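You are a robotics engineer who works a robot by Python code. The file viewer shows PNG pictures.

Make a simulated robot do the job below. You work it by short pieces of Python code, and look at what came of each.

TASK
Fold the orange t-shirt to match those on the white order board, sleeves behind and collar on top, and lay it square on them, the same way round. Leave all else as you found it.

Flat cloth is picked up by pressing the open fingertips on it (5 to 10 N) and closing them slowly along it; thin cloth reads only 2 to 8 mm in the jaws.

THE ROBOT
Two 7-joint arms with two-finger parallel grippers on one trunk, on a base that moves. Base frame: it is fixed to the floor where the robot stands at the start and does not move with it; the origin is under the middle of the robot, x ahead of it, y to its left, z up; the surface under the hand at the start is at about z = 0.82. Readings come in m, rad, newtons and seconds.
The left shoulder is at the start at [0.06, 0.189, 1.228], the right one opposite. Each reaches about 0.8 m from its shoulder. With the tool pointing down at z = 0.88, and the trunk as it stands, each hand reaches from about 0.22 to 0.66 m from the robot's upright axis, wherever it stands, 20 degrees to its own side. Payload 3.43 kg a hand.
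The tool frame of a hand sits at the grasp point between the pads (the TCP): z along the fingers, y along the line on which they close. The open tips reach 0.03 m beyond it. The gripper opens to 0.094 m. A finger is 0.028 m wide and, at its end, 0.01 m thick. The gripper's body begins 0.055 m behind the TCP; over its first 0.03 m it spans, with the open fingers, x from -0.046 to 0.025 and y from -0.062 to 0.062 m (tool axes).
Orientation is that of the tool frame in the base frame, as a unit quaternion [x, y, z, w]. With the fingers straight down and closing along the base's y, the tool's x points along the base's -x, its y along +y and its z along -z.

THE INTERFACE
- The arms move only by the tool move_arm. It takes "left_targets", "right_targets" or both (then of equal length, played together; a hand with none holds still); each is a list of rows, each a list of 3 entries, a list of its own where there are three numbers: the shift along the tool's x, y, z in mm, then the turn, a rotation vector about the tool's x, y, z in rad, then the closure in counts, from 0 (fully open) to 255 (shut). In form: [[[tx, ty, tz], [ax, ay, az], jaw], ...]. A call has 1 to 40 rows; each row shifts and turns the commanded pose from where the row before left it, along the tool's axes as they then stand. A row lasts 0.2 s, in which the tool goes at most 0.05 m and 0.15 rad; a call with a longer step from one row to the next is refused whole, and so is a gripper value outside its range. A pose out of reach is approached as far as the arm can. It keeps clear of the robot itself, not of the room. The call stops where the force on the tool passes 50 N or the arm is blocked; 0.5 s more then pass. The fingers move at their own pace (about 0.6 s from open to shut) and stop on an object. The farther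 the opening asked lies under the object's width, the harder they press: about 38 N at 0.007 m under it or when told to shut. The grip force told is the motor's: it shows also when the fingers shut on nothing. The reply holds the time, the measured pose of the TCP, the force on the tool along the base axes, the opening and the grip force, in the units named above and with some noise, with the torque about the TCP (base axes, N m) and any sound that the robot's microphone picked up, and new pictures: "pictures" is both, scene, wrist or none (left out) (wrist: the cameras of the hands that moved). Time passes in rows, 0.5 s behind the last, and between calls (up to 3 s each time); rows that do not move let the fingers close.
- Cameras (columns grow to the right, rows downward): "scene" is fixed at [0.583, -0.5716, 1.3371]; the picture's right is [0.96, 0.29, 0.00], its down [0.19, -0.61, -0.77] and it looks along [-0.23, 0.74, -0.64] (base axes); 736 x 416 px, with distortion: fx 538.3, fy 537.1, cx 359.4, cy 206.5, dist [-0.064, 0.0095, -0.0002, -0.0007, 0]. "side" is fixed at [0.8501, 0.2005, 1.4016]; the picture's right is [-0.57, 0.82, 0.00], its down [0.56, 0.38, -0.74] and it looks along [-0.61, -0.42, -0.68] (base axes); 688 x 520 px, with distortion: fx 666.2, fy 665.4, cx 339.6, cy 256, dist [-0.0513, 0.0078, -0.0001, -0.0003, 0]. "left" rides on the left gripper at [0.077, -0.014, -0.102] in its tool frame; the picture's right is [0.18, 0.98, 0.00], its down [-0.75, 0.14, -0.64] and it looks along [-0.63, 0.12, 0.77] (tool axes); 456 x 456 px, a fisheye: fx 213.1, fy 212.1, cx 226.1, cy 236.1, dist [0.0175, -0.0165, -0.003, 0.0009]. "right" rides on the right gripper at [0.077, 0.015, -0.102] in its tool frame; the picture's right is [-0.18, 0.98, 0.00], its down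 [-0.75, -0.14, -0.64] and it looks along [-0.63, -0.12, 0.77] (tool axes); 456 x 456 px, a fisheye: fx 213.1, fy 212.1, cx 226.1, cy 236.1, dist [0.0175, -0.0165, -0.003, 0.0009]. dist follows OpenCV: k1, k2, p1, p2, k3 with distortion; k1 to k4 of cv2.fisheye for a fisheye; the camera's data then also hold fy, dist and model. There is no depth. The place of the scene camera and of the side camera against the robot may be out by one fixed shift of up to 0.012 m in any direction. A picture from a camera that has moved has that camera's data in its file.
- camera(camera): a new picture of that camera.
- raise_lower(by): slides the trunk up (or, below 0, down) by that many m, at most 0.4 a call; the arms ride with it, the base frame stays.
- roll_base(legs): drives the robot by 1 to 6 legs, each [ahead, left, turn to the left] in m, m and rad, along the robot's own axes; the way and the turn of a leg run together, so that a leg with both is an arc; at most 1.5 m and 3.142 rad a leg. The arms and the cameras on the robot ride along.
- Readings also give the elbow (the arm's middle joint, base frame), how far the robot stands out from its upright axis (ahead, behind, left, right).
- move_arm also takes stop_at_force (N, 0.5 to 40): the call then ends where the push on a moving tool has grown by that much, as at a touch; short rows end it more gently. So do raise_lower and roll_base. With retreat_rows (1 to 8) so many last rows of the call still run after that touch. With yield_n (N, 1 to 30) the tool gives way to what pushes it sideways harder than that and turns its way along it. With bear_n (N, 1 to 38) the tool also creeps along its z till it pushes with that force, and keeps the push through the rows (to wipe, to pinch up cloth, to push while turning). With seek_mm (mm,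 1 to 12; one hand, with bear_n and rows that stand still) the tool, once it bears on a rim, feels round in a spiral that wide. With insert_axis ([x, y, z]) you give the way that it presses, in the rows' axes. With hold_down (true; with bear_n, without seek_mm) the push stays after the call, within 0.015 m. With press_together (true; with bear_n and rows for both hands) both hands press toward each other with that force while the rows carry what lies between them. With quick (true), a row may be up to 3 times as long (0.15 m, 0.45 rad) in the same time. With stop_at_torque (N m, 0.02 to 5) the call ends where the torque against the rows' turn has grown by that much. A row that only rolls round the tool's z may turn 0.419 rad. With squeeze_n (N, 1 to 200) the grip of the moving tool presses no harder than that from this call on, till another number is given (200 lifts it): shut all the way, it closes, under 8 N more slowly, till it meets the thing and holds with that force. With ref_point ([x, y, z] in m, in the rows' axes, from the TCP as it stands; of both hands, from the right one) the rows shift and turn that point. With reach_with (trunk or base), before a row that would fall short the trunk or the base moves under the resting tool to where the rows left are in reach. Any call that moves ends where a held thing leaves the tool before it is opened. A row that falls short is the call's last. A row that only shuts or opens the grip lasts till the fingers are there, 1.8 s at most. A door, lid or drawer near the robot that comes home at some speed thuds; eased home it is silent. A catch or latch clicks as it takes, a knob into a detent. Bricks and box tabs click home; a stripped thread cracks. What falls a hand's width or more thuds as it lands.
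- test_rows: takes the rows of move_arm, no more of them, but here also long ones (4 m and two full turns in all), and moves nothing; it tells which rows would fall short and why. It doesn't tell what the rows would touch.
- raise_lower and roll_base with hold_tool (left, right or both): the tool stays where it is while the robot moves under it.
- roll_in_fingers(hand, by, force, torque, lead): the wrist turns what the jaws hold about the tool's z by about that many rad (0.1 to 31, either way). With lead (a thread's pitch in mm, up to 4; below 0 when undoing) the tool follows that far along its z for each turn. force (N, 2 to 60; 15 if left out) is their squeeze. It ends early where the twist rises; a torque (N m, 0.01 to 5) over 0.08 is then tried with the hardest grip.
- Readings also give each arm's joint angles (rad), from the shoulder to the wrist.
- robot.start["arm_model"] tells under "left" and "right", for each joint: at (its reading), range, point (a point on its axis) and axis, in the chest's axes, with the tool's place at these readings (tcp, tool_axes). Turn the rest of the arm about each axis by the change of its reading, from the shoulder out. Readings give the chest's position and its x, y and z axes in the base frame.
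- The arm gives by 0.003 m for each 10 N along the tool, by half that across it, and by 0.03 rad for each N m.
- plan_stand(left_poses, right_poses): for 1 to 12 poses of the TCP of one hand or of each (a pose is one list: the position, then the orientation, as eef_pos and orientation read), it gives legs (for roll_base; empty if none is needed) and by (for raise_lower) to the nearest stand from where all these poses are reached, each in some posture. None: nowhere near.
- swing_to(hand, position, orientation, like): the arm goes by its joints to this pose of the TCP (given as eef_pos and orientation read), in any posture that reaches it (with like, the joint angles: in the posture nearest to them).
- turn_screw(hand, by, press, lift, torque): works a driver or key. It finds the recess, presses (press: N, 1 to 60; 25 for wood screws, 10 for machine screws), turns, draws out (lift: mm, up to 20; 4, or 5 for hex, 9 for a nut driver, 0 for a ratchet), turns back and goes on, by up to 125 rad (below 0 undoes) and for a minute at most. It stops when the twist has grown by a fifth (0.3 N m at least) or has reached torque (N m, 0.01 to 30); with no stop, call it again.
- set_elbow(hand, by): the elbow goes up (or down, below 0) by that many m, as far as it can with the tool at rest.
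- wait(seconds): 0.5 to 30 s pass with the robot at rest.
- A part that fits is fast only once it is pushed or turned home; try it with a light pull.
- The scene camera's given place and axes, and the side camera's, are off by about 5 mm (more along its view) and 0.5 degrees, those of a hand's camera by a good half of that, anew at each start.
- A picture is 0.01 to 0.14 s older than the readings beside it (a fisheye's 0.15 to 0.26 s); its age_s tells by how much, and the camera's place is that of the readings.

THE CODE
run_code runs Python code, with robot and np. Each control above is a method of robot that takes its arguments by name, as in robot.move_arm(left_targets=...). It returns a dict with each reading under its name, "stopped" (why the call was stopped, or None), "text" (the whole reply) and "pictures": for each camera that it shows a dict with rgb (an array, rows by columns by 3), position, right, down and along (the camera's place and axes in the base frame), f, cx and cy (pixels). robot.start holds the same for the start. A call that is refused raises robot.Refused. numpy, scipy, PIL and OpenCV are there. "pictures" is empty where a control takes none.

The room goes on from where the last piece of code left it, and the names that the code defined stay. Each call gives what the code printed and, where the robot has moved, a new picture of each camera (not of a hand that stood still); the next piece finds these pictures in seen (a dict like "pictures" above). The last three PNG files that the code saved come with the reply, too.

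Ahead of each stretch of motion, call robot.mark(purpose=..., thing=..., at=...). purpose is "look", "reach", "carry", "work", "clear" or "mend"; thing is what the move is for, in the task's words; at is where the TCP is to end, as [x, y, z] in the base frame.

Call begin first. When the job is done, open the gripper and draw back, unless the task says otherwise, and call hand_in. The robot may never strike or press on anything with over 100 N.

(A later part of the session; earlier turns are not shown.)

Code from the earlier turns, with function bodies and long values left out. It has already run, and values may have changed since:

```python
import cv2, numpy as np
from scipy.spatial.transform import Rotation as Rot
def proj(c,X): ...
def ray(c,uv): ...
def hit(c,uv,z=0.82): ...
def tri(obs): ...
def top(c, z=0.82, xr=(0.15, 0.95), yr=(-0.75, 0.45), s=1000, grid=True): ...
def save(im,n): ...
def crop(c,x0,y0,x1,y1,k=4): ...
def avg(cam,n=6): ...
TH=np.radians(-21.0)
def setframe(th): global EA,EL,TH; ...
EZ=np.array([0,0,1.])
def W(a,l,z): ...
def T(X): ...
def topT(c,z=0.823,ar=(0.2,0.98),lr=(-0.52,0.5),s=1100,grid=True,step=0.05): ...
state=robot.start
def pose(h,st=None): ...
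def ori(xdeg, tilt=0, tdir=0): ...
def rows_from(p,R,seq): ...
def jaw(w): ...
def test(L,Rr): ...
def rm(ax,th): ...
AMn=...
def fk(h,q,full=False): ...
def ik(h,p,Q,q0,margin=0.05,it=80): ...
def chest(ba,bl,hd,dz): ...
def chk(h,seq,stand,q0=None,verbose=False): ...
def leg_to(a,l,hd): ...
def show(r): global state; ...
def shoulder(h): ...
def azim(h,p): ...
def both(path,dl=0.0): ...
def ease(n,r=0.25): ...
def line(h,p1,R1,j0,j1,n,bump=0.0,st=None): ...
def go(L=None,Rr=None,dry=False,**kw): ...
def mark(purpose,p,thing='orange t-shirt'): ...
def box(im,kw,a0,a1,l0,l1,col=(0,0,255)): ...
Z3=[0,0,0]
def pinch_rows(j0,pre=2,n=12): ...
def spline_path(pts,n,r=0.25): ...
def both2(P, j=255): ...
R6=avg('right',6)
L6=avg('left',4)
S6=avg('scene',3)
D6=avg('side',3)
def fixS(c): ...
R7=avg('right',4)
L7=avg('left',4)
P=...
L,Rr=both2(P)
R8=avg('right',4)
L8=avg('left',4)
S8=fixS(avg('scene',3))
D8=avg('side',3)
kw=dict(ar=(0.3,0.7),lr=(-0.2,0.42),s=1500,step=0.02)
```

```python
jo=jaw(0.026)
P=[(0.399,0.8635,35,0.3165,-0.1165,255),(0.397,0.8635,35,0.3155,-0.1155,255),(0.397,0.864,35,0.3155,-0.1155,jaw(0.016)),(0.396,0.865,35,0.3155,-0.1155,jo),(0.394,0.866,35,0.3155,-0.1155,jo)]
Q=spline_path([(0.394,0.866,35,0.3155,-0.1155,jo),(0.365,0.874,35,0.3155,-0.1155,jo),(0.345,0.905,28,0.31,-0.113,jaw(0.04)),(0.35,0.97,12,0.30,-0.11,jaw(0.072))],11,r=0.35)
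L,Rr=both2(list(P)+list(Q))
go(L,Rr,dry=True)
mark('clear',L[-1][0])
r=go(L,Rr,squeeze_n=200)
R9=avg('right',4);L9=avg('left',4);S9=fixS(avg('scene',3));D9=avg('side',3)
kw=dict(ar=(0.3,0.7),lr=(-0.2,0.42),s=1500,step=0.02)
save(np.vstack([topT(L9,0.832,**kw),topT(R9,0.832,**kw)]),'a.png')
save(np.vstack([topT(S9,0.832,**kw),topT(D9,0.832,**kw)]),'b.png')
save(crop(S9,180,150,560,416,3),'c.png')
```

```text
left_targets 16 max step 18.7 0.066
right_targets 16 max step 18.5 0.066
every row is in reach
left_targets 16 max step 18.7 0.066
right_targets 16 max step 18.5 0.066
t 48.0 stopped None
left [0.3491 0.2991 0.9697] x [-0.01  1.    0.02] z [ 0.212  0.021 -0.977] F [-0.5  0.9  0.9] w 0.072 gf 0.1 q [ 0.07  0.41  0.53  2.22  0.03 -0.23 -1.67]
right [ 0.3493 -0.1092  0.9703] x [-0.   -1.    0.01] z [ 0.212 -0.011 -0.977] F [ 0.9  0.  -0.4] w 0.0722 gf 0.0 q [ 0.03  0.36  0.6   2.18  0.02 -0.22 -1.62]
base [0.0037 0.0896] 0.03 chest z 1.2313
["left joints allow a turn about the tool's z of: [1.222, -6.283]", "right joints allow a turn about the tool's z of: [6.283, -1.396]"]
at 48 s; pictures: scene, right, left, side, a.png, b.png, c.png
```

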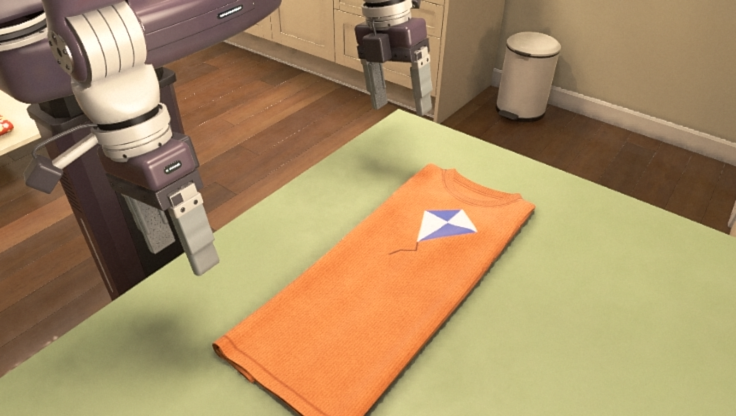

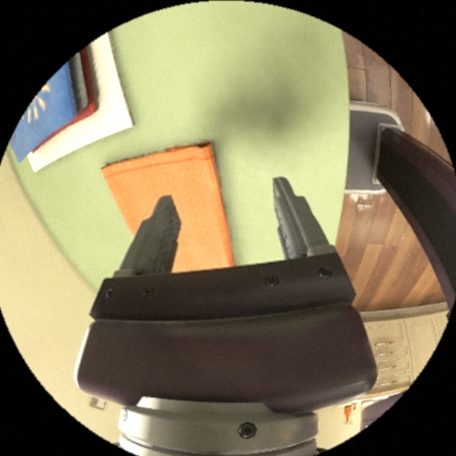

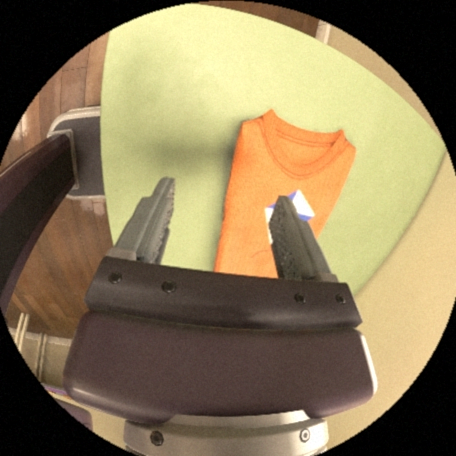

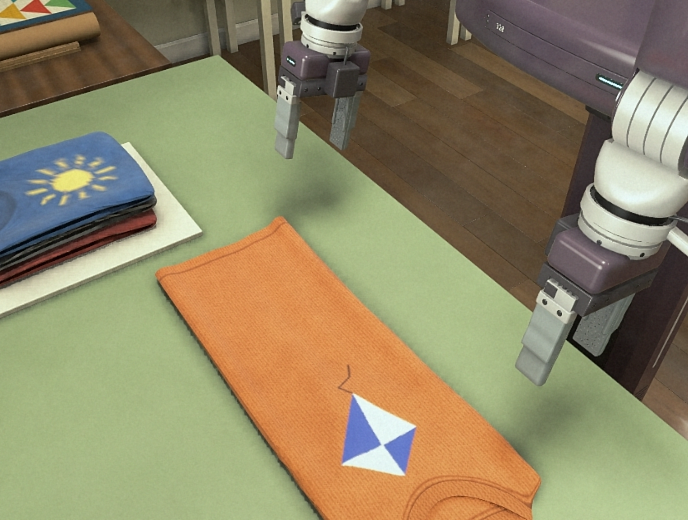

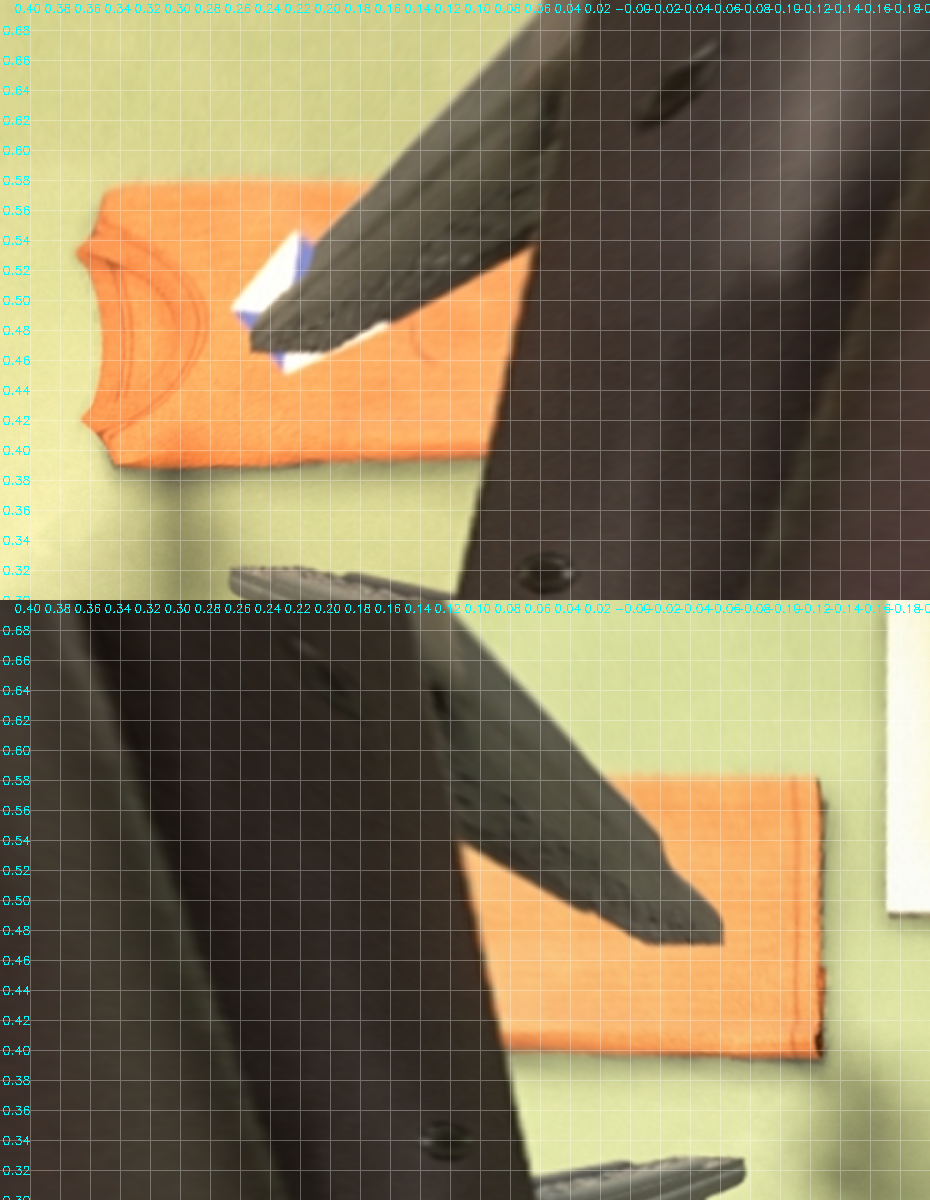

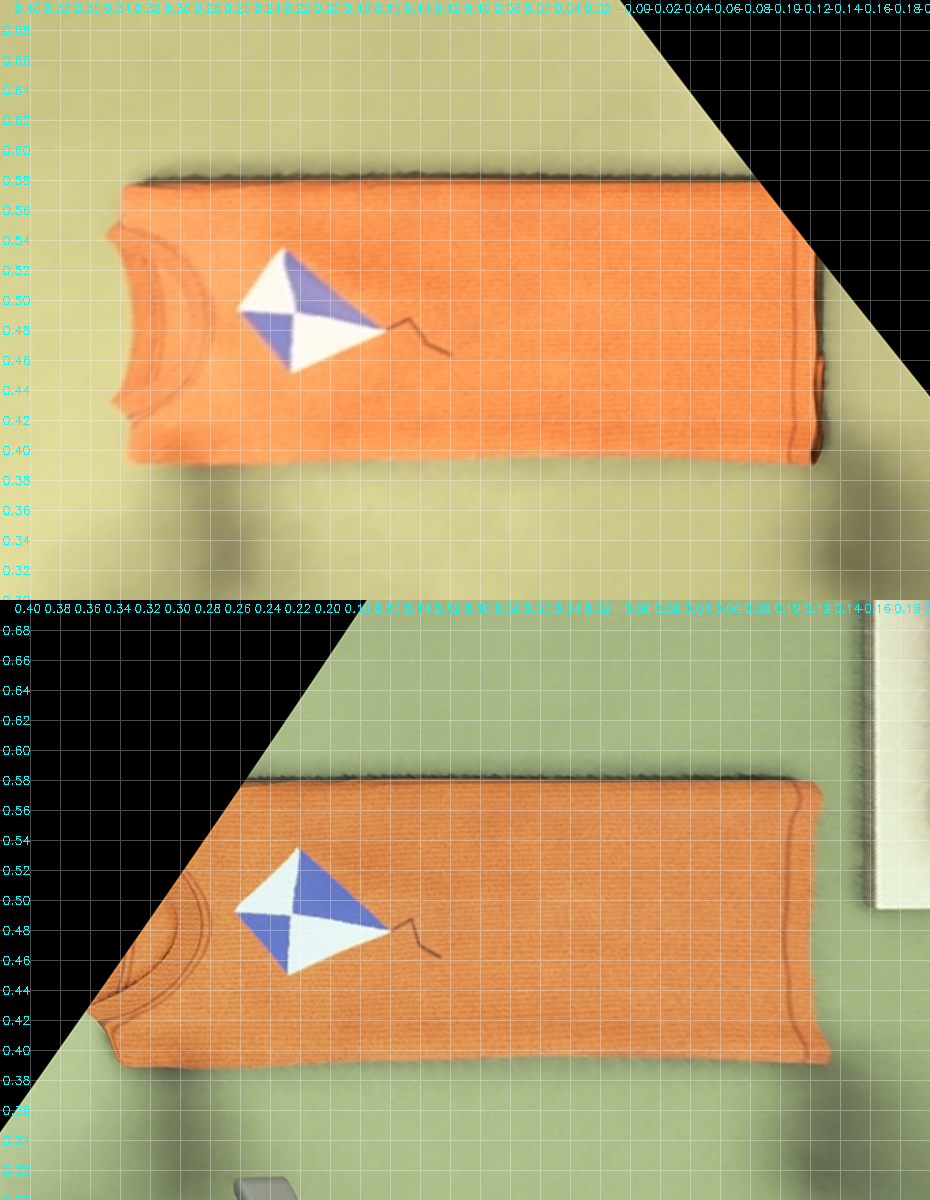

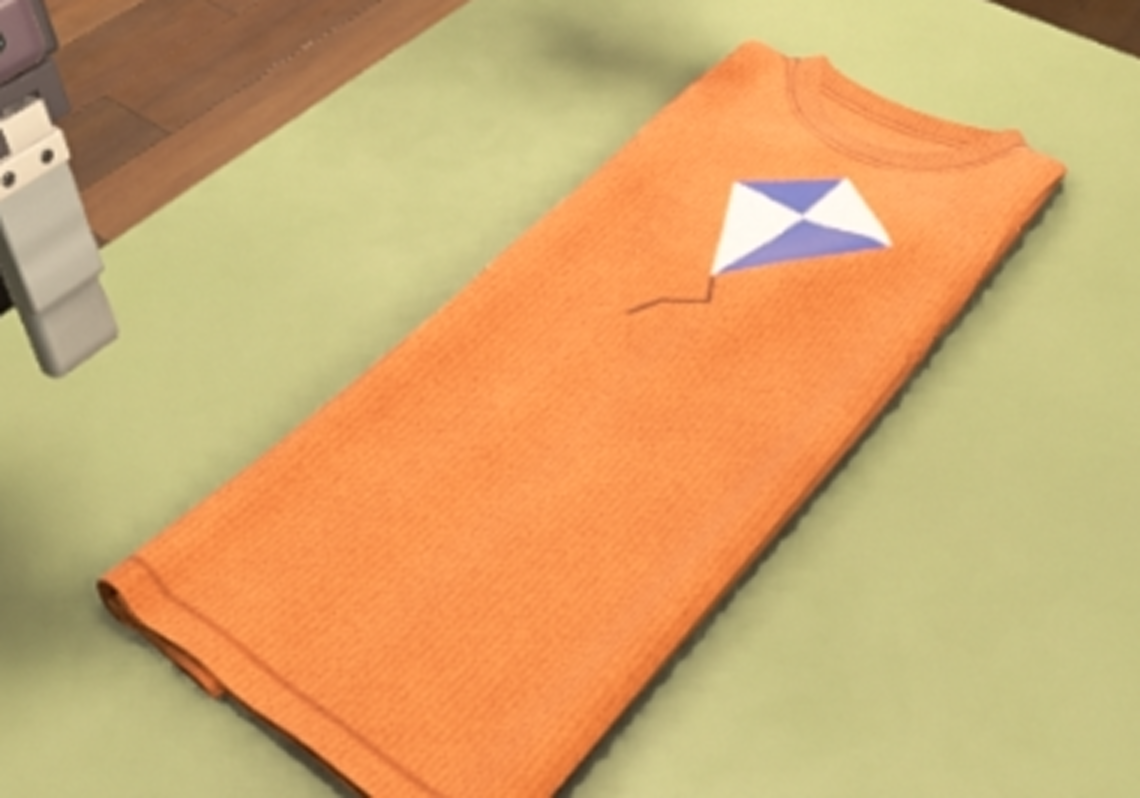

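```python
def emu(seq,stand):
    ba,bl,hd,dz=stand
    x,y,h=state['robot x, y, heading']; b0=np.array([x,y,0]); b1=W(ba,bl,0)
    dR=Rot.from_euler('z',h-(TH+np.radians(hd))); z0=state['chest position'][2]-1.2276
    return [(b0+dR.apply(p-b1)-EZ*(dz-z0),dR*R,j) for p,R,j in seq]
def sh_at(h,stand):
    c,C=chest(*stand); return c+C@AMn[h]['pt'][1]
def az_at(h,p,stand):
    d=T(p)-T(sh_at(h,stand)); return np.degrees(np.arctan2(d[1],d[0]))
HS=0.072
def pair(a,l,z,rot,tilt,stand,inplane=1.0,hs=None,j=255):
    # rot: heading of the collar side in the table frame (90 at the pinch, 0 on the stack)
    hs=hs or HS; out=[]
    for h,sg in (('left',1),('right',-1)):
        xd=rot+90*sg; p=W(a,l,z)+hs*(np.cos(np.radians(xd))*EA+np.sin(np.radians(xd))*EL)
        td=rot+inplane*(az_at(h,p,stand)-rot)
        R=ori(xd,tilt,td); out.append((p,R,j))
    return out
aC,lC=0.488,0.112
for st in [(0.004,0.09,0,0),(0,0,21,0),(0,-0.08,25,0),(-0.01,-0.10,35,0),(-0.01,-0.14,40,0)]:
    seq=[pair(aC,lC,z,90,0,st) for z in (0.97,0.90,0.853,0.90,0.97)]
    L=emu([s[0] for s in seq],st);Rr=emu([s[1] for s in seq],st)
    print(st);test(L,Rr)
```

```text
(0.004, 0.09, 0, 0)
left hand would fall short: row 1, 2, 3, 4, 5 (row 1: joint 5 at its end (1 is at the shoulder); short by 0.054 m and 0.419 rad; another posture of the arm reaches the last pose; with reach_with the robot looks for a place from which the rows are in reach)
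(0, 0, 21, 0)
left hand would fall short: row 1, 2, 3, 4, 5 (row 1: joint 7 at its end (1 is at the shoulder); short by 0.134 m and 0.611 rad; another posture of the arm reaches the last pose; with reach_with the robot looks for a place from which the rows are in reach)
(0, -0.08, 25, 0)
left hand would fall short: row 1, 2, 3, 4, 5 (row 1: joint 7 at its end (1 is at the shoulder); short by 0.133 m and 0.628 rad; another posture of the arm reaches the last pose; with reach_with the robot looks for a place from which the rows are in reach)
(-0.01, -0.1, 35, 0)
left hand would fall short: row 1, 2, 3, 4, 5 (row 1: joint 7 at its end (1 is at the shoulder); short by 0.186 m and 0.593 rad; another posture of the arm reaches the last pose; with reach_with the robot looks for a place from which the rows are in reach)
(-0.01, -0.14, 40, 0)
left hand would fall short: row 1, 2, 3, 4, 5 (row 1: joint 7 at its end (1 is at the shoulder); short by 0.205 m and 0.559 rad; another posture of the arm reaches the last pose; with reach_with the robot looks for a place from which the rows are in reach)
at 48 s; pictures: scene, side
```

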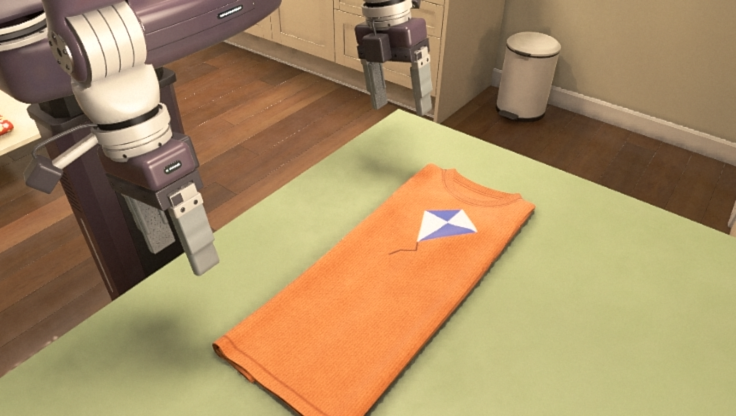

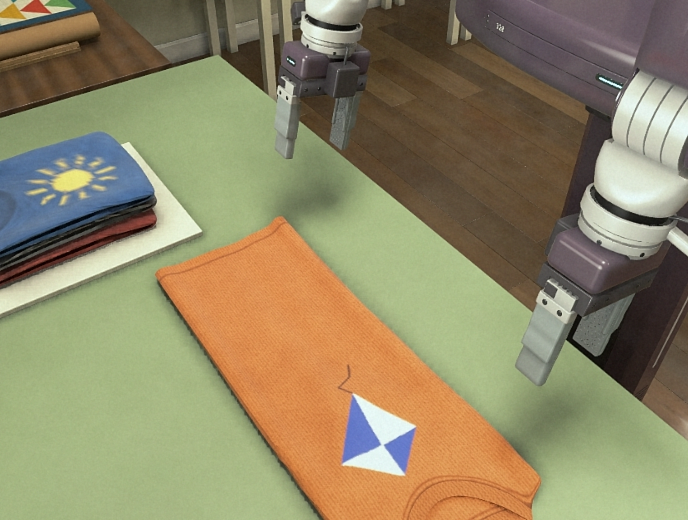

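```python
def cur_in(h,stand):
    # where the hand will be after the base has gone to stand
    ba,bl,hd,dz=stand
    x,y,hh=state['robot x, y, heading']; dR=Rot.from_euler('z',(TH+np.radians(hd))-hh); p,R=pose(h)
    return W(ba,bl,0)+dR.apply(p-np.array([x,y,0])),dR*R
def approach(h,stand,p1,xd0,xd1,t0,n,j,zmid=0.03):
    p0,_=cur_in(h,stand); out=[]
    for s in ease(n):
        p=p0+(p1-p0)*s; p[2]=p0[2]+(p1[2]-p0[2])*s**2.5
        t=t0*max(0,1-s/0.6)
        out.append((p,ori(xd0+(xd1-xd0)*s,t,az_at(h,p,stand)),j))
    return out
for st in [(0.004,0.09,0,0),(0,0,21,0),(0,-0.08,25,0),(-0.01,-0.10,35,0),(-0.01,-0.14,40,0)]:
    seq=[pair(aC,lC,z,90,0,st) for z in (0.89,0.853,0.90,0.97)]
    L=approach('left',st,seq[0][0][0],90+st[2],180,12,16,60)+[s[0] for s in seq[1:]]
    Rr=approach('right',st,seq[0][1][0],270+st[2],360,12,16,60)+[s[1] for s in seq[1:]]
    print(st);test(emu(L,st),emu(Rr,st))
    # clearance of the arms' axes by my own model
    c,C=chest(*st); segs={}
    for h,S in (('left',L),('right',Rr)):
        es,qs=chk(h,S[:17],st,np.array(state[h+'_joint angles'])); p,Q,pts,_=fk(h,qs[-1],True)
        segs[h]=np.vstack([np.linspace(pts[3],pts[5],20),np.linspace(pts[5],p,15)]); print(h,qs[-1].round(2),es.max().round(4))
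    print('axis distance',np.linalg.norm(segs['left'][:,None]-segs['right'][None],axis=2).min().round(3))
```

```text
(0.004, 0.09, 0, 0)
every row is in reach
left [-0.44  1.1   0.16  1.68  0.    0.2   0.44] 0.0005
right [-0.4   1.48  0.03  0.8   0.    0.82 -2.74] 0.0004
axis distance 0.08
(0, 0, 21, 0)
every row is in reach
left [-0.56  1.16  0.15  1.46  0.    0.37  0.19] 0.0004
right [-0.18  1.34  0.12  1.    0.    0.68 -2.59] 0.0004
axis distance 0.112
(0, -0.08, 25, 0)
every row is in reach
left [-0.45  1.16  0.17  1.42  0.    0.39  0.01] 0.0005
right [-0.23  1.51  0.02  0.76  0.    0.85 -2.47] 0.0004
axis distance 0.109
(-0.01, -0.1, 35, 0)
every row is in reach
left [-0.56  1.29  0.09  1.21  0.    0.56 -0.05] 0.0005
right [-0.07  1.43  0.07  0.87  0.    0.77 -2.46] 0.0004
axis distance 0.114
(-0.01, -0.14, 40, 0)
every row is in reach
left [-0.56  1.36  0.05  1.09  0.    0.65 -0.14] 0.0005
right [-0.03  1.48  0.03  0.8   0.    0.82 -2.42] 0.0004
axis distance 0.114
at 48 s; pictures: scene, side
```

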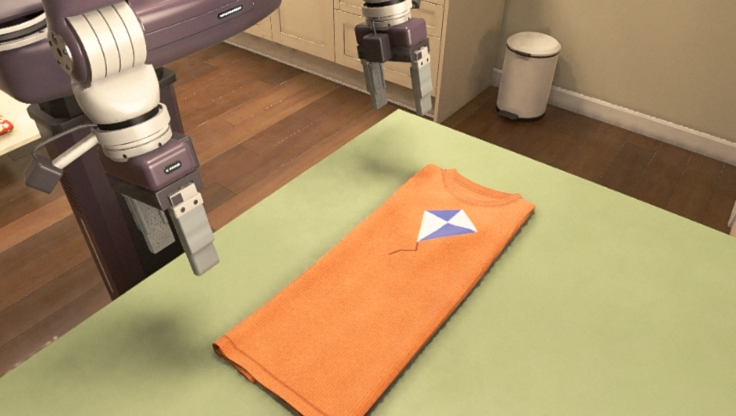

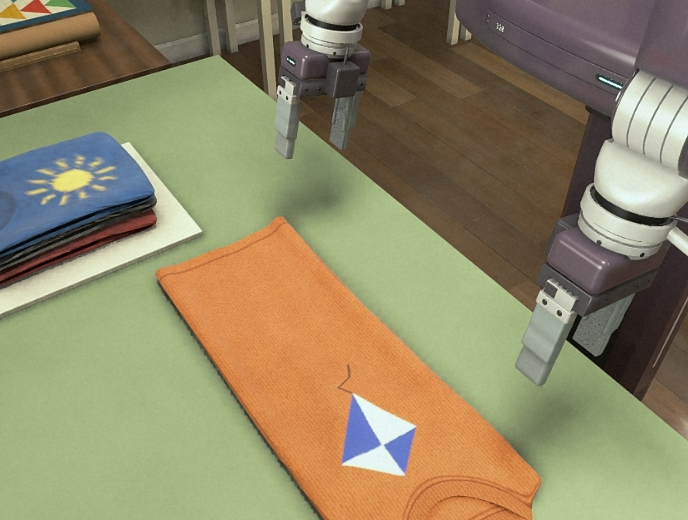

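```python
stA=(-0.003,-0.02,22,0.004); DZ=0.17
stA2=stA[:3]+(DZ,); stB=(0.0,-0.306,0,DZ)
def chain(tilt1,tilt2,ztop=1.17,verbose=False):
    L=[];Rr=[]
    def add(s,st): L.extend(emu([s[0]],st));Rr.extend(emu([s[1]],st))
    s0=pair(aC,lC,0.89,90,0,stA)
    for x,y in zip(approach('left',stA,s0[0][0],90+22,180,12,9,60),approach('right',stA,s0[1][0],270+22,360,12,9,60)): add((x,y),stA)
    for z in (0.853,0.92,ztop-DZ): add(pair(aC,lC,z,90,0,stA),stA)
    rel=Rot.from_euler('z',-22,degrees=True).apply([aC-stA[0],lC-stA[1],0]); a0,l0=stB[0]+rel[0],stB[1]+rel[1]
    for s in (0.25,0.5,0.75,1): add(pair(a0+0.03*s,l0+(-0.306-l0)*s,ztop,68*(1-s),0,stB),stB)
    for s in np.linspace(0.1,1,10):
        t=tilt1*s; add(pair(a0+0.03+(0.77-a0-0.03)*s**1.3,-0.306,ztop-0.01*s,0,t,stB,inplane=np.clip((tilt1-t)/(tilt1-42),0,1)),stB)
    for s in np.linspace(0.125,1,8): add(pair(0.77-0.25*s,-0.306,1.14-0.225*s,0,tilt1+(tilt2-tilt1)*s,stB,inplane=0),stB)
    add(pair(0.46,-0.306,0.93,0,tilt2,stB,inplane=0),stB)
    print(len(L));test(L,Rr)
    st=(T(list(state['robot x, y, heading'][:2])+[0])[0],T(list(state['robot x, y, heading'][:2])+[0])[1],0.03,0.004)
    eL,qL=chk('left',L,st,np.array(state['left_joint angles']));eR,qR=chk('right',Rr,st,np.array(state['right_joint angles']))
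    for i in range(8,len(L)):
        sg=[]
        for h,q in (('left',qL[i]),('right',qR[i])):
            p,Q,pts,_=fk(h,q,True); sg.append(np.vstack([np.linspace(pts[3],pts[5],20),np.linspace(pts[5],p,15)]))
        if verbose: print(i+1,qL[i].round(2),eL[i].round(3),qR[i].round(2),eR[i].round(3),np.linalg.norm(sg[0][:,None]-sg[1][None],axis=2).min().round(3))
chain(70,55,verbose=True)
chain(60,50)
```

```text
35
every row is in reach
9 [-0.53  1.13  0.05  1.57  0.    0.4   0.15] 0.0 [-0.19  1.29  0.1   1.01  0.    0.74 -2.57] 0.0 0.11
10 [-0.53  1.23  0.06  1.49  0.    0.37  0.15] 0.0 [-0.19  1.4   0.09  0.92  0.    0.73 -2.57] 0.0 0.11
11 [-0.53  1.05  0.04  1.62  0.    0.44  0.15] 0.0 [-0.19  1.21  0.11  1.06  0.    0.77 -2.57] 0.0 0.109
12 [-0.53  0.87 -0.01  1.71  0.    0.58  0.15] 0.0 [-0.19  1.03  0.09  1.16  0.    0.87 -2.57] 0.0 0.102
13 [-0.45  0.86 -0.01  1.71  0.    0.59 -0.24] 0.0 [-0.19  1.01  0.09  1.18  0.    0.86 -2.27] 0.0 0.122
14 [-0.36  0.89 -0.02  1.66 -0.    0.61 -0.61] 0.0 [-0.19  0.98  0.11  1.22  0.    0.83 -1.97] 0.0 0.137
15 [-0.29  0.94 -0.05  1.58 -0.    0.67 -0.98] 0.0 [-0.21  0.94  0.13  1.28  0.    0.8  -1.66] 0.0 0.144
16 [-0.24  1.01 -0.08  1.47 -0.    0.74 -1.33] 0.0 [-0.24  0.9   0.15  1.33  0.    0.76 -1.33] 0.0 0.144
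17 [-0.24  0.97 -0.06  1.53  0.    0.57 -1.34] 0.0 [-0.23  0.85  0.19  1.39  0.    0.59 -1.34] 0.0 0.144
18 [-0.23  0.95 -0.04  1.57  0.    0.41 -1.34] 0.0 [-0.23  0.83  0.21  1.42  0.    0.44 -1.35] 0.0 0.144
19 [-0.22  0.96 -0.02  1.58  0.    0.26 -1.35] 0.0 [-0.22  0.83  0.24  1.42  0.    0.29 -1.35] 0.0 0.144
20 [-0.21  0.98 -0.01  1.57 -0.    0.12 -1.36] 0.0 [-0.21  0.85  0.25  1.41  0.    0.14 -1.36] 0.0 0.144
21 [-0.2   1.01  0.    1.54 -0.01 -0.02 -1.36] 0.0 [-0.2   0.88  0.27  1.38 -0.    0.01 -1.37] 0.0 0.144
22 [-0.19  1.06  0.01  1.49 -0.   -0.15 -1.38] 0.0 [-0.19  0.93  0.28  1.32 -0.   -0.12 -1.37] 0.0 0.144
23 [-0.2   1.13  0.01  1.42  0.17 -0.27 -1.56] 0.0 [-0.2   1.    0.27  1.25  0.19 -0.24 -1.58] 0.0 0.144
24 [-0.21  1.22 -0.01  1.32  0.28 -0.37 -1.67] 0.0 [-0.21  1.1   0.24  1.16  0.3  -0.34 -1.69] 0.0 0.144
25 [-0.22  1.34 -0.04  1.18  0.36 -0.45 -1.77] 0.0 [-0.21  1.23  0.19  1.03  0.38 -0.43 -1.79] 0.0 0.144
26 [-0.22  1.5  -0.09  0.98  0.45 -0.5  -1.89] 0.0 [-0.22  1.41  0.11  0.84  0.46 -0.48 -1.91] 0.0 0.144
27 [-0.23  1.51 -0.03  1.05  0.39 -0.6  -1.81] 0.0 [-0.23  1.41  0.19  0.9   0.4  -0.58 -1.83] 0.0 0.144
28 [-0.25  1.48  0.03  1.15  0.36 -0.69 -1.75] 0.0 [-0.25  1.38  0.27  0.98  0.37 -0.66 -1.77] 0.0 0.144
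29 [-0.26  1.47  0.08  1.22  0.35 -0.77 -1.71] 0.0 [-0.26  1.36  0.33  1.04  0.36 -0.73 -1.73] 0.0 0.144
30 [-0.28  1.48  0.12  1.27  0.34 -0.83 -1.67] 0.0 [-0.28  1.37  0.38  1.09  0.35 -0.79 -1.69] 0.0 0.144
31 [-0.3   1.5   0.16  1.3   0.34 -0.89 -1.64] 0.0 [-0.3   1.39  0.42  1.11  0.35 -0.85 -1.66] 0.0 0.144
32 [-0.32  1.54  0.2   1.32  0.34 -0.94 -1.61] 0.0 [-0.32  1.42  0.46  1.13  0.35 -0.9  -1.62] 0.0 0.144
33 [-0.35  1.58  0.23  1.32  0.35 -0.98 -1.57] 0.0 [-0.35  1.47  0.49  1.13  0.36 -0.94 -1.59] 0.0 0.144
34 [-0.38  1.64  0.25  1.31  0.36 -1.02 -1.54] 0.0 [-0.38  1.52  0.51  1.12  0.37 -0.97 -1.56] 0.0 0.144
35 [-0.46  1.54  0.36  1.5   0.41 -1.2  -1.45] 0.0 [-0.46  1.41  0.65  1.29  0.41 -1.14 -1.47] 0.0 0.12
35
every row is in reach
at 48 s; pictures: scene, side
```

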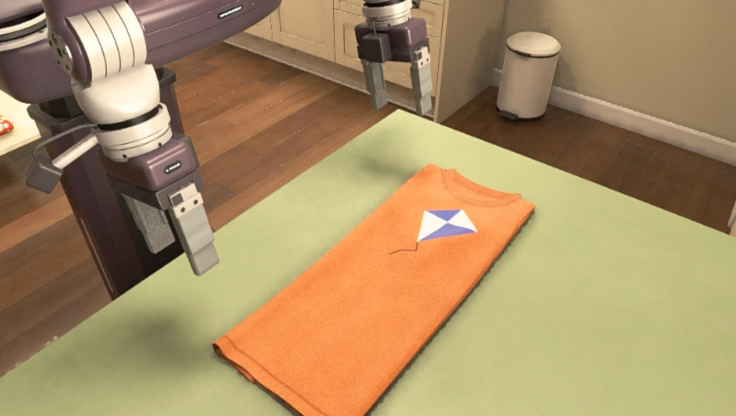

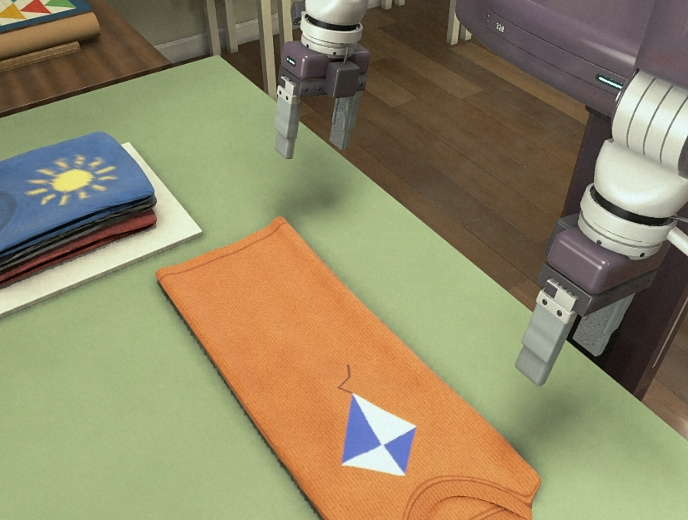

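```python
mark('reach',W(aC-HS,lC,0.86))
show(robot.roll_base(legs=[leg_to(*stA[:3])]))
def stand_now():
    x,y,h=state['robot x, y, heading']; b=T([x,y,0]); return (b[0],b[1],np.degrees(h-TH),state['chest position'][2]-1.2276)
st=stand_now(); print(st)
J2=int(round(jaw(0.072)))
s0=pair(aC,lC,0.882,90,0,st)
L=approach('left',st,s0[0][0],90+st[2],180,12,17,J2);Rr=approach('right',st,s0[1][0],270+st[2],360,12,17,J2)
eL,qL=chk('left',L,st,np.array(state['left_joint angles']));eR,qR=chk('right',Rr,st,np.array(state['right_joint angles']))
def clear(qL,qR):
    out=[]
    for a,b in zip(qL,qR):
        sg=[]
        for h,q in (('left',a),('right',b)):
            p,Q,pts,_=fk(h,q,True); sg.append(np.vstack([np.linspace(pts[3],pts[5],20),np.linspace(pts[5],p,15)]))
        out.append(np.linalg.norm(sg[0][:,None]-sg[1][None],axis=2).min())
    return np.round(out,3)
print(clear(qL,qR))
go(L,Rr,dry=True)
```

```text
t 49.7 stopped None
left [0.2421 0.3015 0.969 ] x [-0.37  0.93  0.02] z [ 0.188  0.098 -0.977] F [-0.6  0.7  1. ] w 0.072 gf 0.1 q [ 0.07  0.41  0.53  2.22  0.03 -0.23 -1.67]
right [ 0.3917 -0.0781  0.9703] x [ 0.36 -0.93  0.01] z [ 0.2    0.064 -0.978] F [ 0.6  0.6 -0.3] w 0.0722 gf 0.1 q [ 0.03  0.37  0.6   2.18  0.02 -0.22 -1.62]
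base [-0.0027 -0.0271] 21.69 chest z 1.2311
[]
(np.float64(-0.002681340029315065), np.float64(-0.027058093348334665), np.float64(21.68754935415699), 0.0035000000000000586)
[0.394 0.385 0.37  0.348 0.323 0.299 0.275 0.251 0.229 0.206 0.185 0.166
 0.147 0.133 0.122 0.115 0.11 ]
left_targets 17 max step 22.0 0.092
right_targets 17 max step 21.9 0.091
every row is in reach
at 50 s; pictures: scene, right, left, side
```

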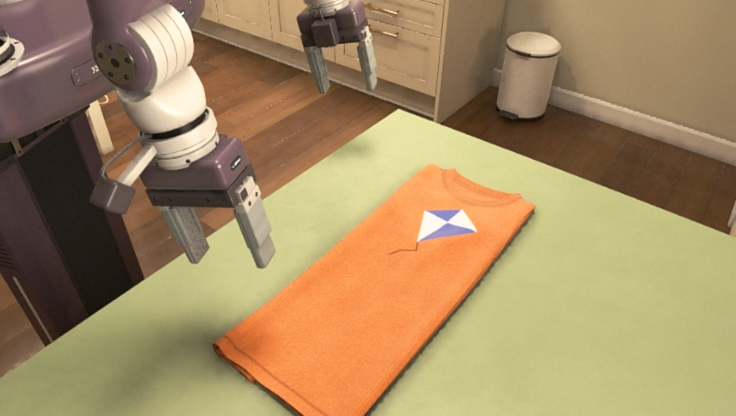

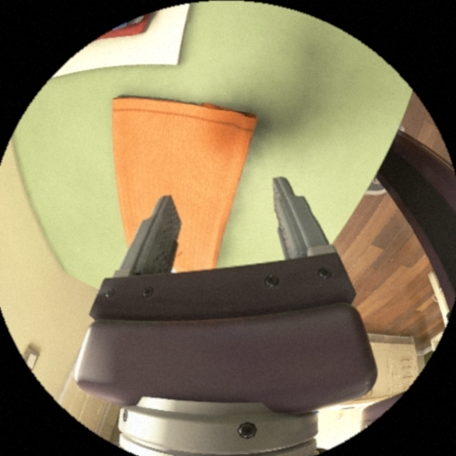

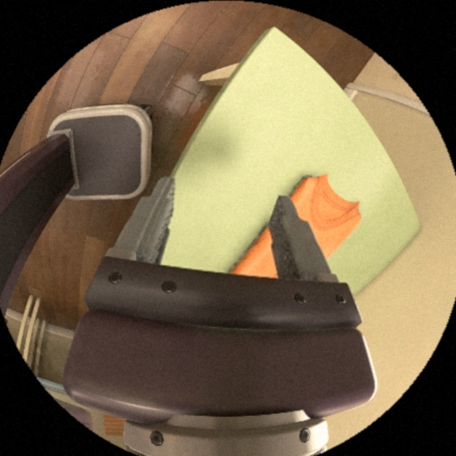

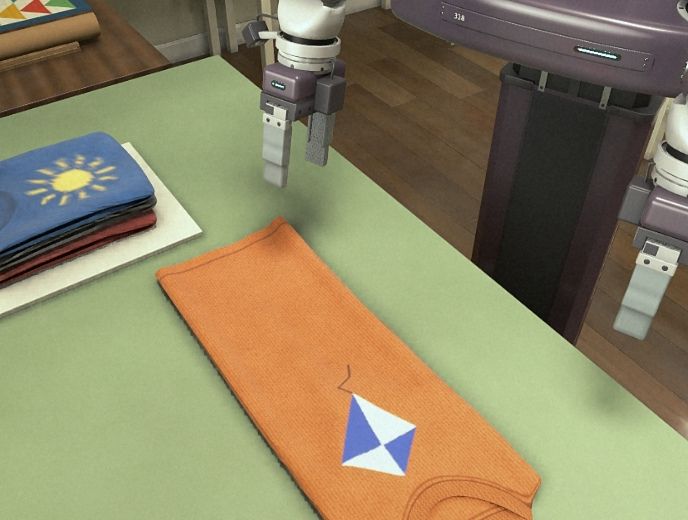

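```python
print('chair legs',[T(hit(D9,u,0)).round(2) for u in [(290,97),(235,52),(455,44)]])
mark('reach',W(aC-HS,lC,0.86))
r=go(L,Rr)
L10=avg('left',4);R10=avg('right',4)
ims=[]
for c,a in ((L10,aC-HS),(R10,aC+HS)):
    kw=dict(ar=(0.34,0.64),lr=(-0.18,0.42),s=1800,step=0.02)
    im=topT(c,0.832,**kw)
    for sg in (-1,1): box(im,kw,a-0.014,a+0.014,lC+sg*0.036,lC+sg*0.046)
    ims.append(im)
save(np.vstack(ims),'a.png')
```

```text
chair legs [array([-0.53, -1.71,  0.  ]), array([-0.53, -2.22,  0.  ]), array([-1.45, -1.7 ,  0.  ])]
left_targets 17 max step 22.0 0.092
right_targets 17 max step 21.9 0.091
t 54.5 stopped None
left [0.4167 0.1106 0.8825] x [-1. -0.  0.] z [-0.004  0.001 -1.   ] F [-0.2 -0.2  0.4] w 0.072 gf 0.1 q [-0.52  1.15  0.02  1.59 -0.    0.38  0.15]
right [0.5605 0.1111 0.8824] x [1. 0. 0.] z [ 0.003  0.007 -1.   ] F [ 0.6  0.4 -0.3] w 0.0722 gf 0.0 q [-0.2   1.32  0.07  1.03  0.    0.71 -2.56]
base [-0.0027 -0.0271] 21.69 chest z 1.234
["left joints allow a turn about the tool's z of: [3.142, -2.793]", "right joints allow a turn about the tool's z of: [5.585, -0.349]"]
at 54 s; pictures: scene, right, left, side, a.png
```

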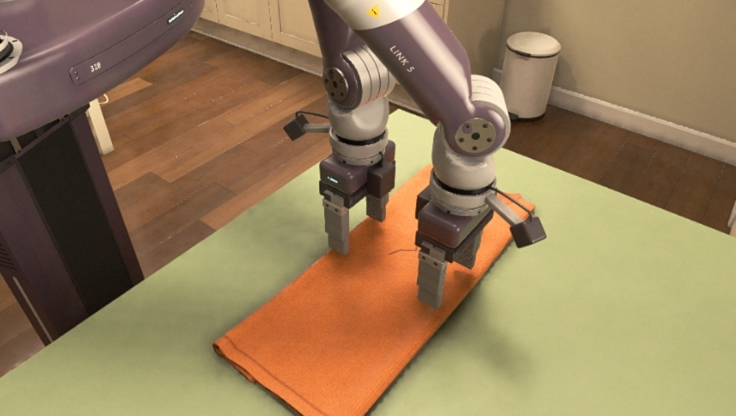

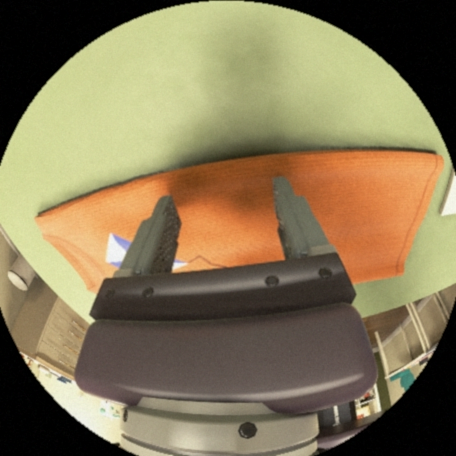

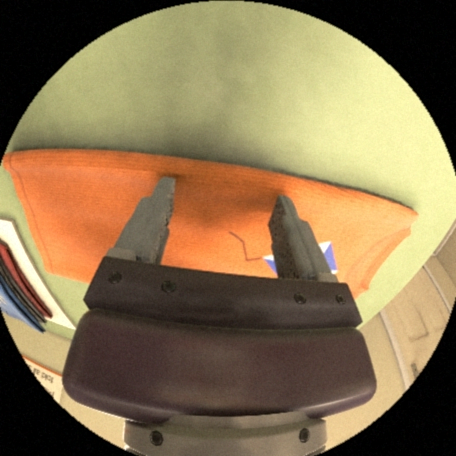

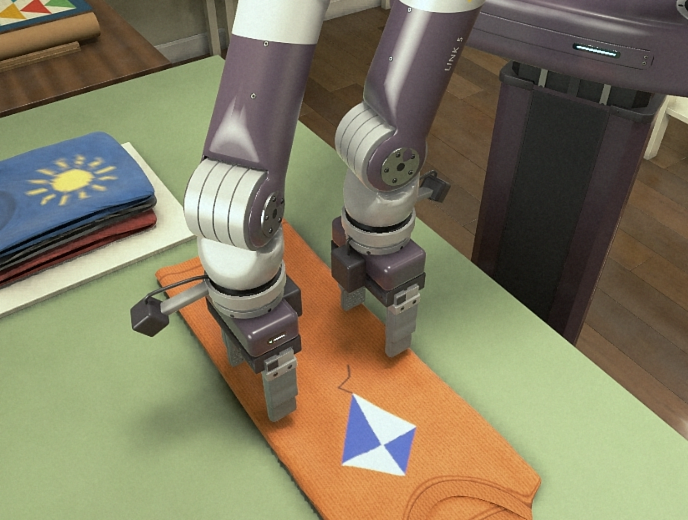

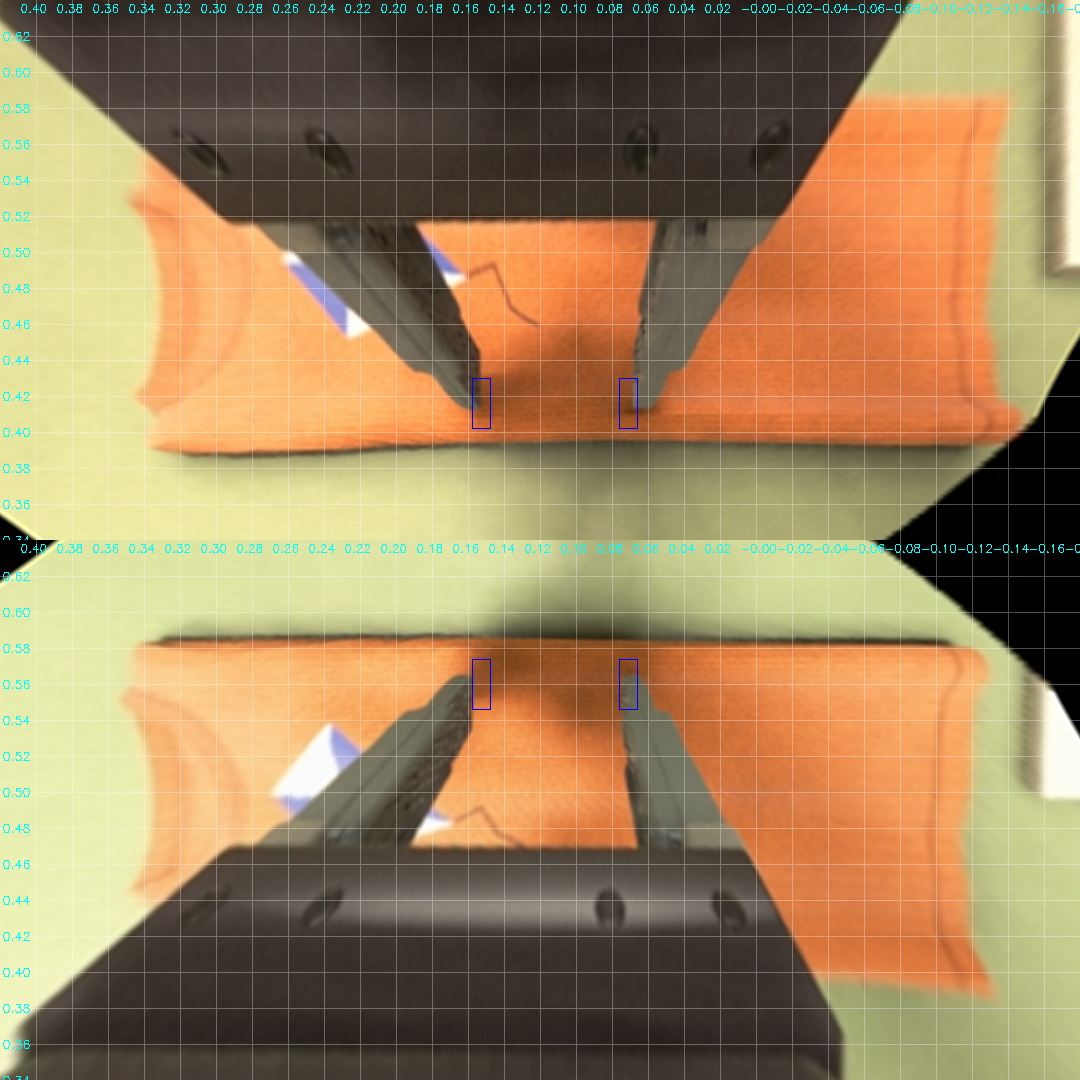

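```python
lP=0.109
L=line('left',W(0.4165,lP,0.862),ori(180),J2,J2,3);L+=[L[-1]]*7
mark('reach',W(0.4165,lP,0.856))
r=go(L,None,bear_n=8)
Rr=line('right',W(0.562,lP,0.863),ori(360),J2,J2,3);Rr+=[Rr[-1]]*7
mark('reach',W(0.562,lP,0.856))
r=go(None,Rr,bear_n=8)
```

```text
left_targets 10 max step 8.3 0.002
t 56.6 stopped None
left [0.4164 0.1093 0.8558] x [-1.   -0.   -0.01] z [ 0.006 -0.001 -1.   ] F [-1.   0.1  8. ] w 0.072 gf 0.1 q [-0.53  1.22  0.04  1.54 -0.01  0.34  0.16]
right [0.5601 0.111  0.8827] x [1. 0. 0.] z [ 0.003  0.007 -1.   ] F [ 0.6  0.6 -0.2] w 0.0722 gf 0.1 q [-0.2   1.32  0.07  1.03  0.    0.71 -2.56]
base [-0.0027 -0.0271] 21.69 chest z 1.2341
["left joints allow a turn about the tool's z of: [3.142, -2.793]"]
right_targets 10 max step 8.1 0.003
t 58.9 stopped None
left [0.4162 0.1093 0.8559] x [-1.   -0.   -0.01] z [ 0.006 -0.001 -1.   ] F [-0.3 -0.   7.4] w 0.072 gf 0.1 q [-0.53  1.22  0.04  1.54 -0.    0.34  0.16]
right [0.5623 0.1095 0.8568] x [ 1.  0. -0.] z [-0.004  0.001 -1.   ] F [-1.5  0.3  7.8] w 0.072 gf 0.0 q [-0.2   1.42  0.05  0.94  0.    0.74 -2.57]
base [-0.0027 -0.027 ] 21.69 chest z 1.2341
["right joints allow a turn about the tool's z of: [5.585, -0.349]"]
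at 59 s; pictures: scene, right, left, side
```

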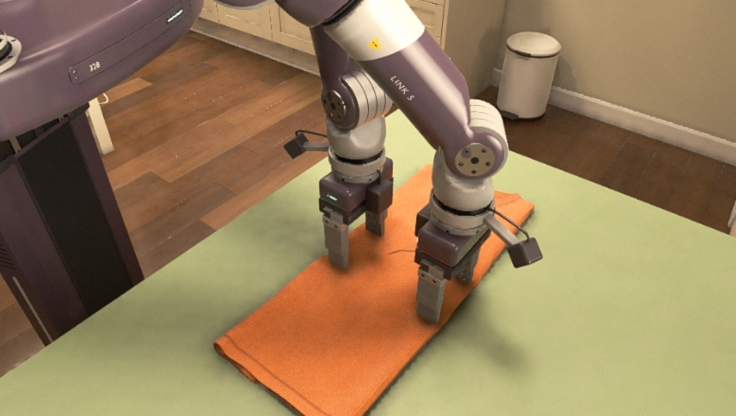

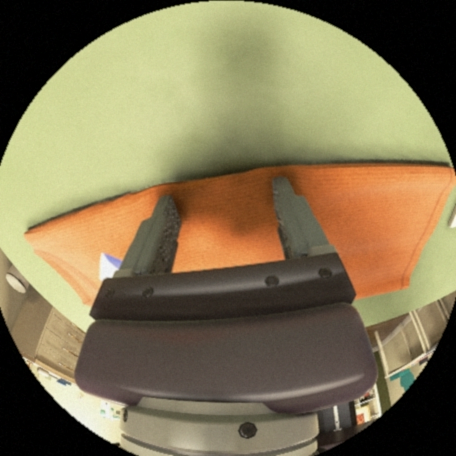

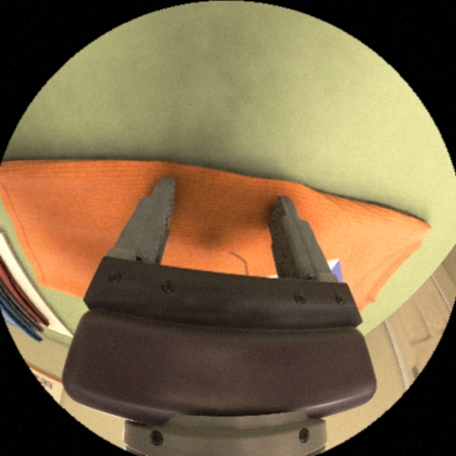

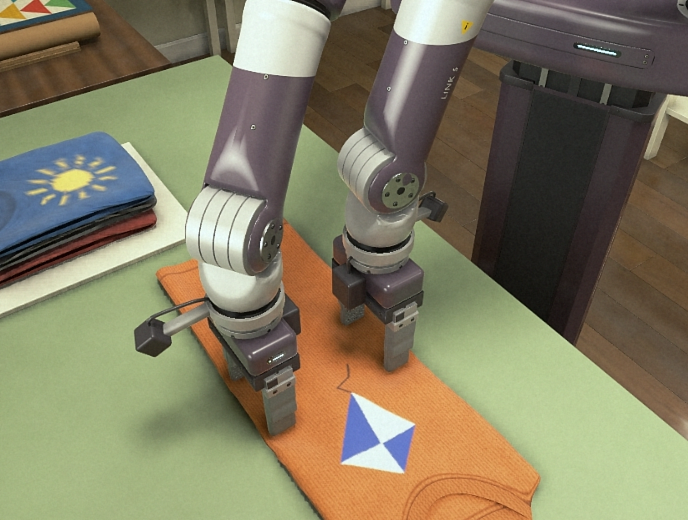

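```python
js=list(np.linspace(J2,222,13)[1:].round().astype(int))+[255,255,255]
rows=[[Z3,Z3,int(j)] for j in js]
mark('reach',pose('right')[0])
r=robot.move_arm(left_targets=rows,right_targets=rows,bear_n=8);show(r)
L11=avg('left',3);R11=avg('right',3);D11=avg('side',3)
save(np.hstack([crop(L11,130,120,330,260,4),crop(R11,120,120,320,260,4)]),'a.png');save(crop(D11,200,250,500,480,3),'b.png')
```

```text
t 62.2 stopped None
left [0.4161 0.1087 0.8562] x [-1.    0.   -0.01] z [ 0.012  0.    -1.   ] F [-0.9  0.2 10.5] w 0.0077 gf 22.2 q [-0.53  1.22  0.04  1.54 -0.    0.33  0.16]
right [0.5626 0.1093 0.857 ] x [ 1.  0. -0.] z [-0.     0.002 -1.   ] F [-0.4  0.2  6.4] w 0.0084 gf 28.4 q [-0.2   1.41  0.06  0.95  0.    0.73 -2.57]
base [-0.0027 -0.0271] 21.69 chest z 1.2341
["left joints allow a turn about the tool's z of: [3.142, -2.793]", "right joints allow a turn about the tool's z of: [5.585, -0.349]"]
at 62 s; pictures: scene, right, left, side, a.png, b.png
```

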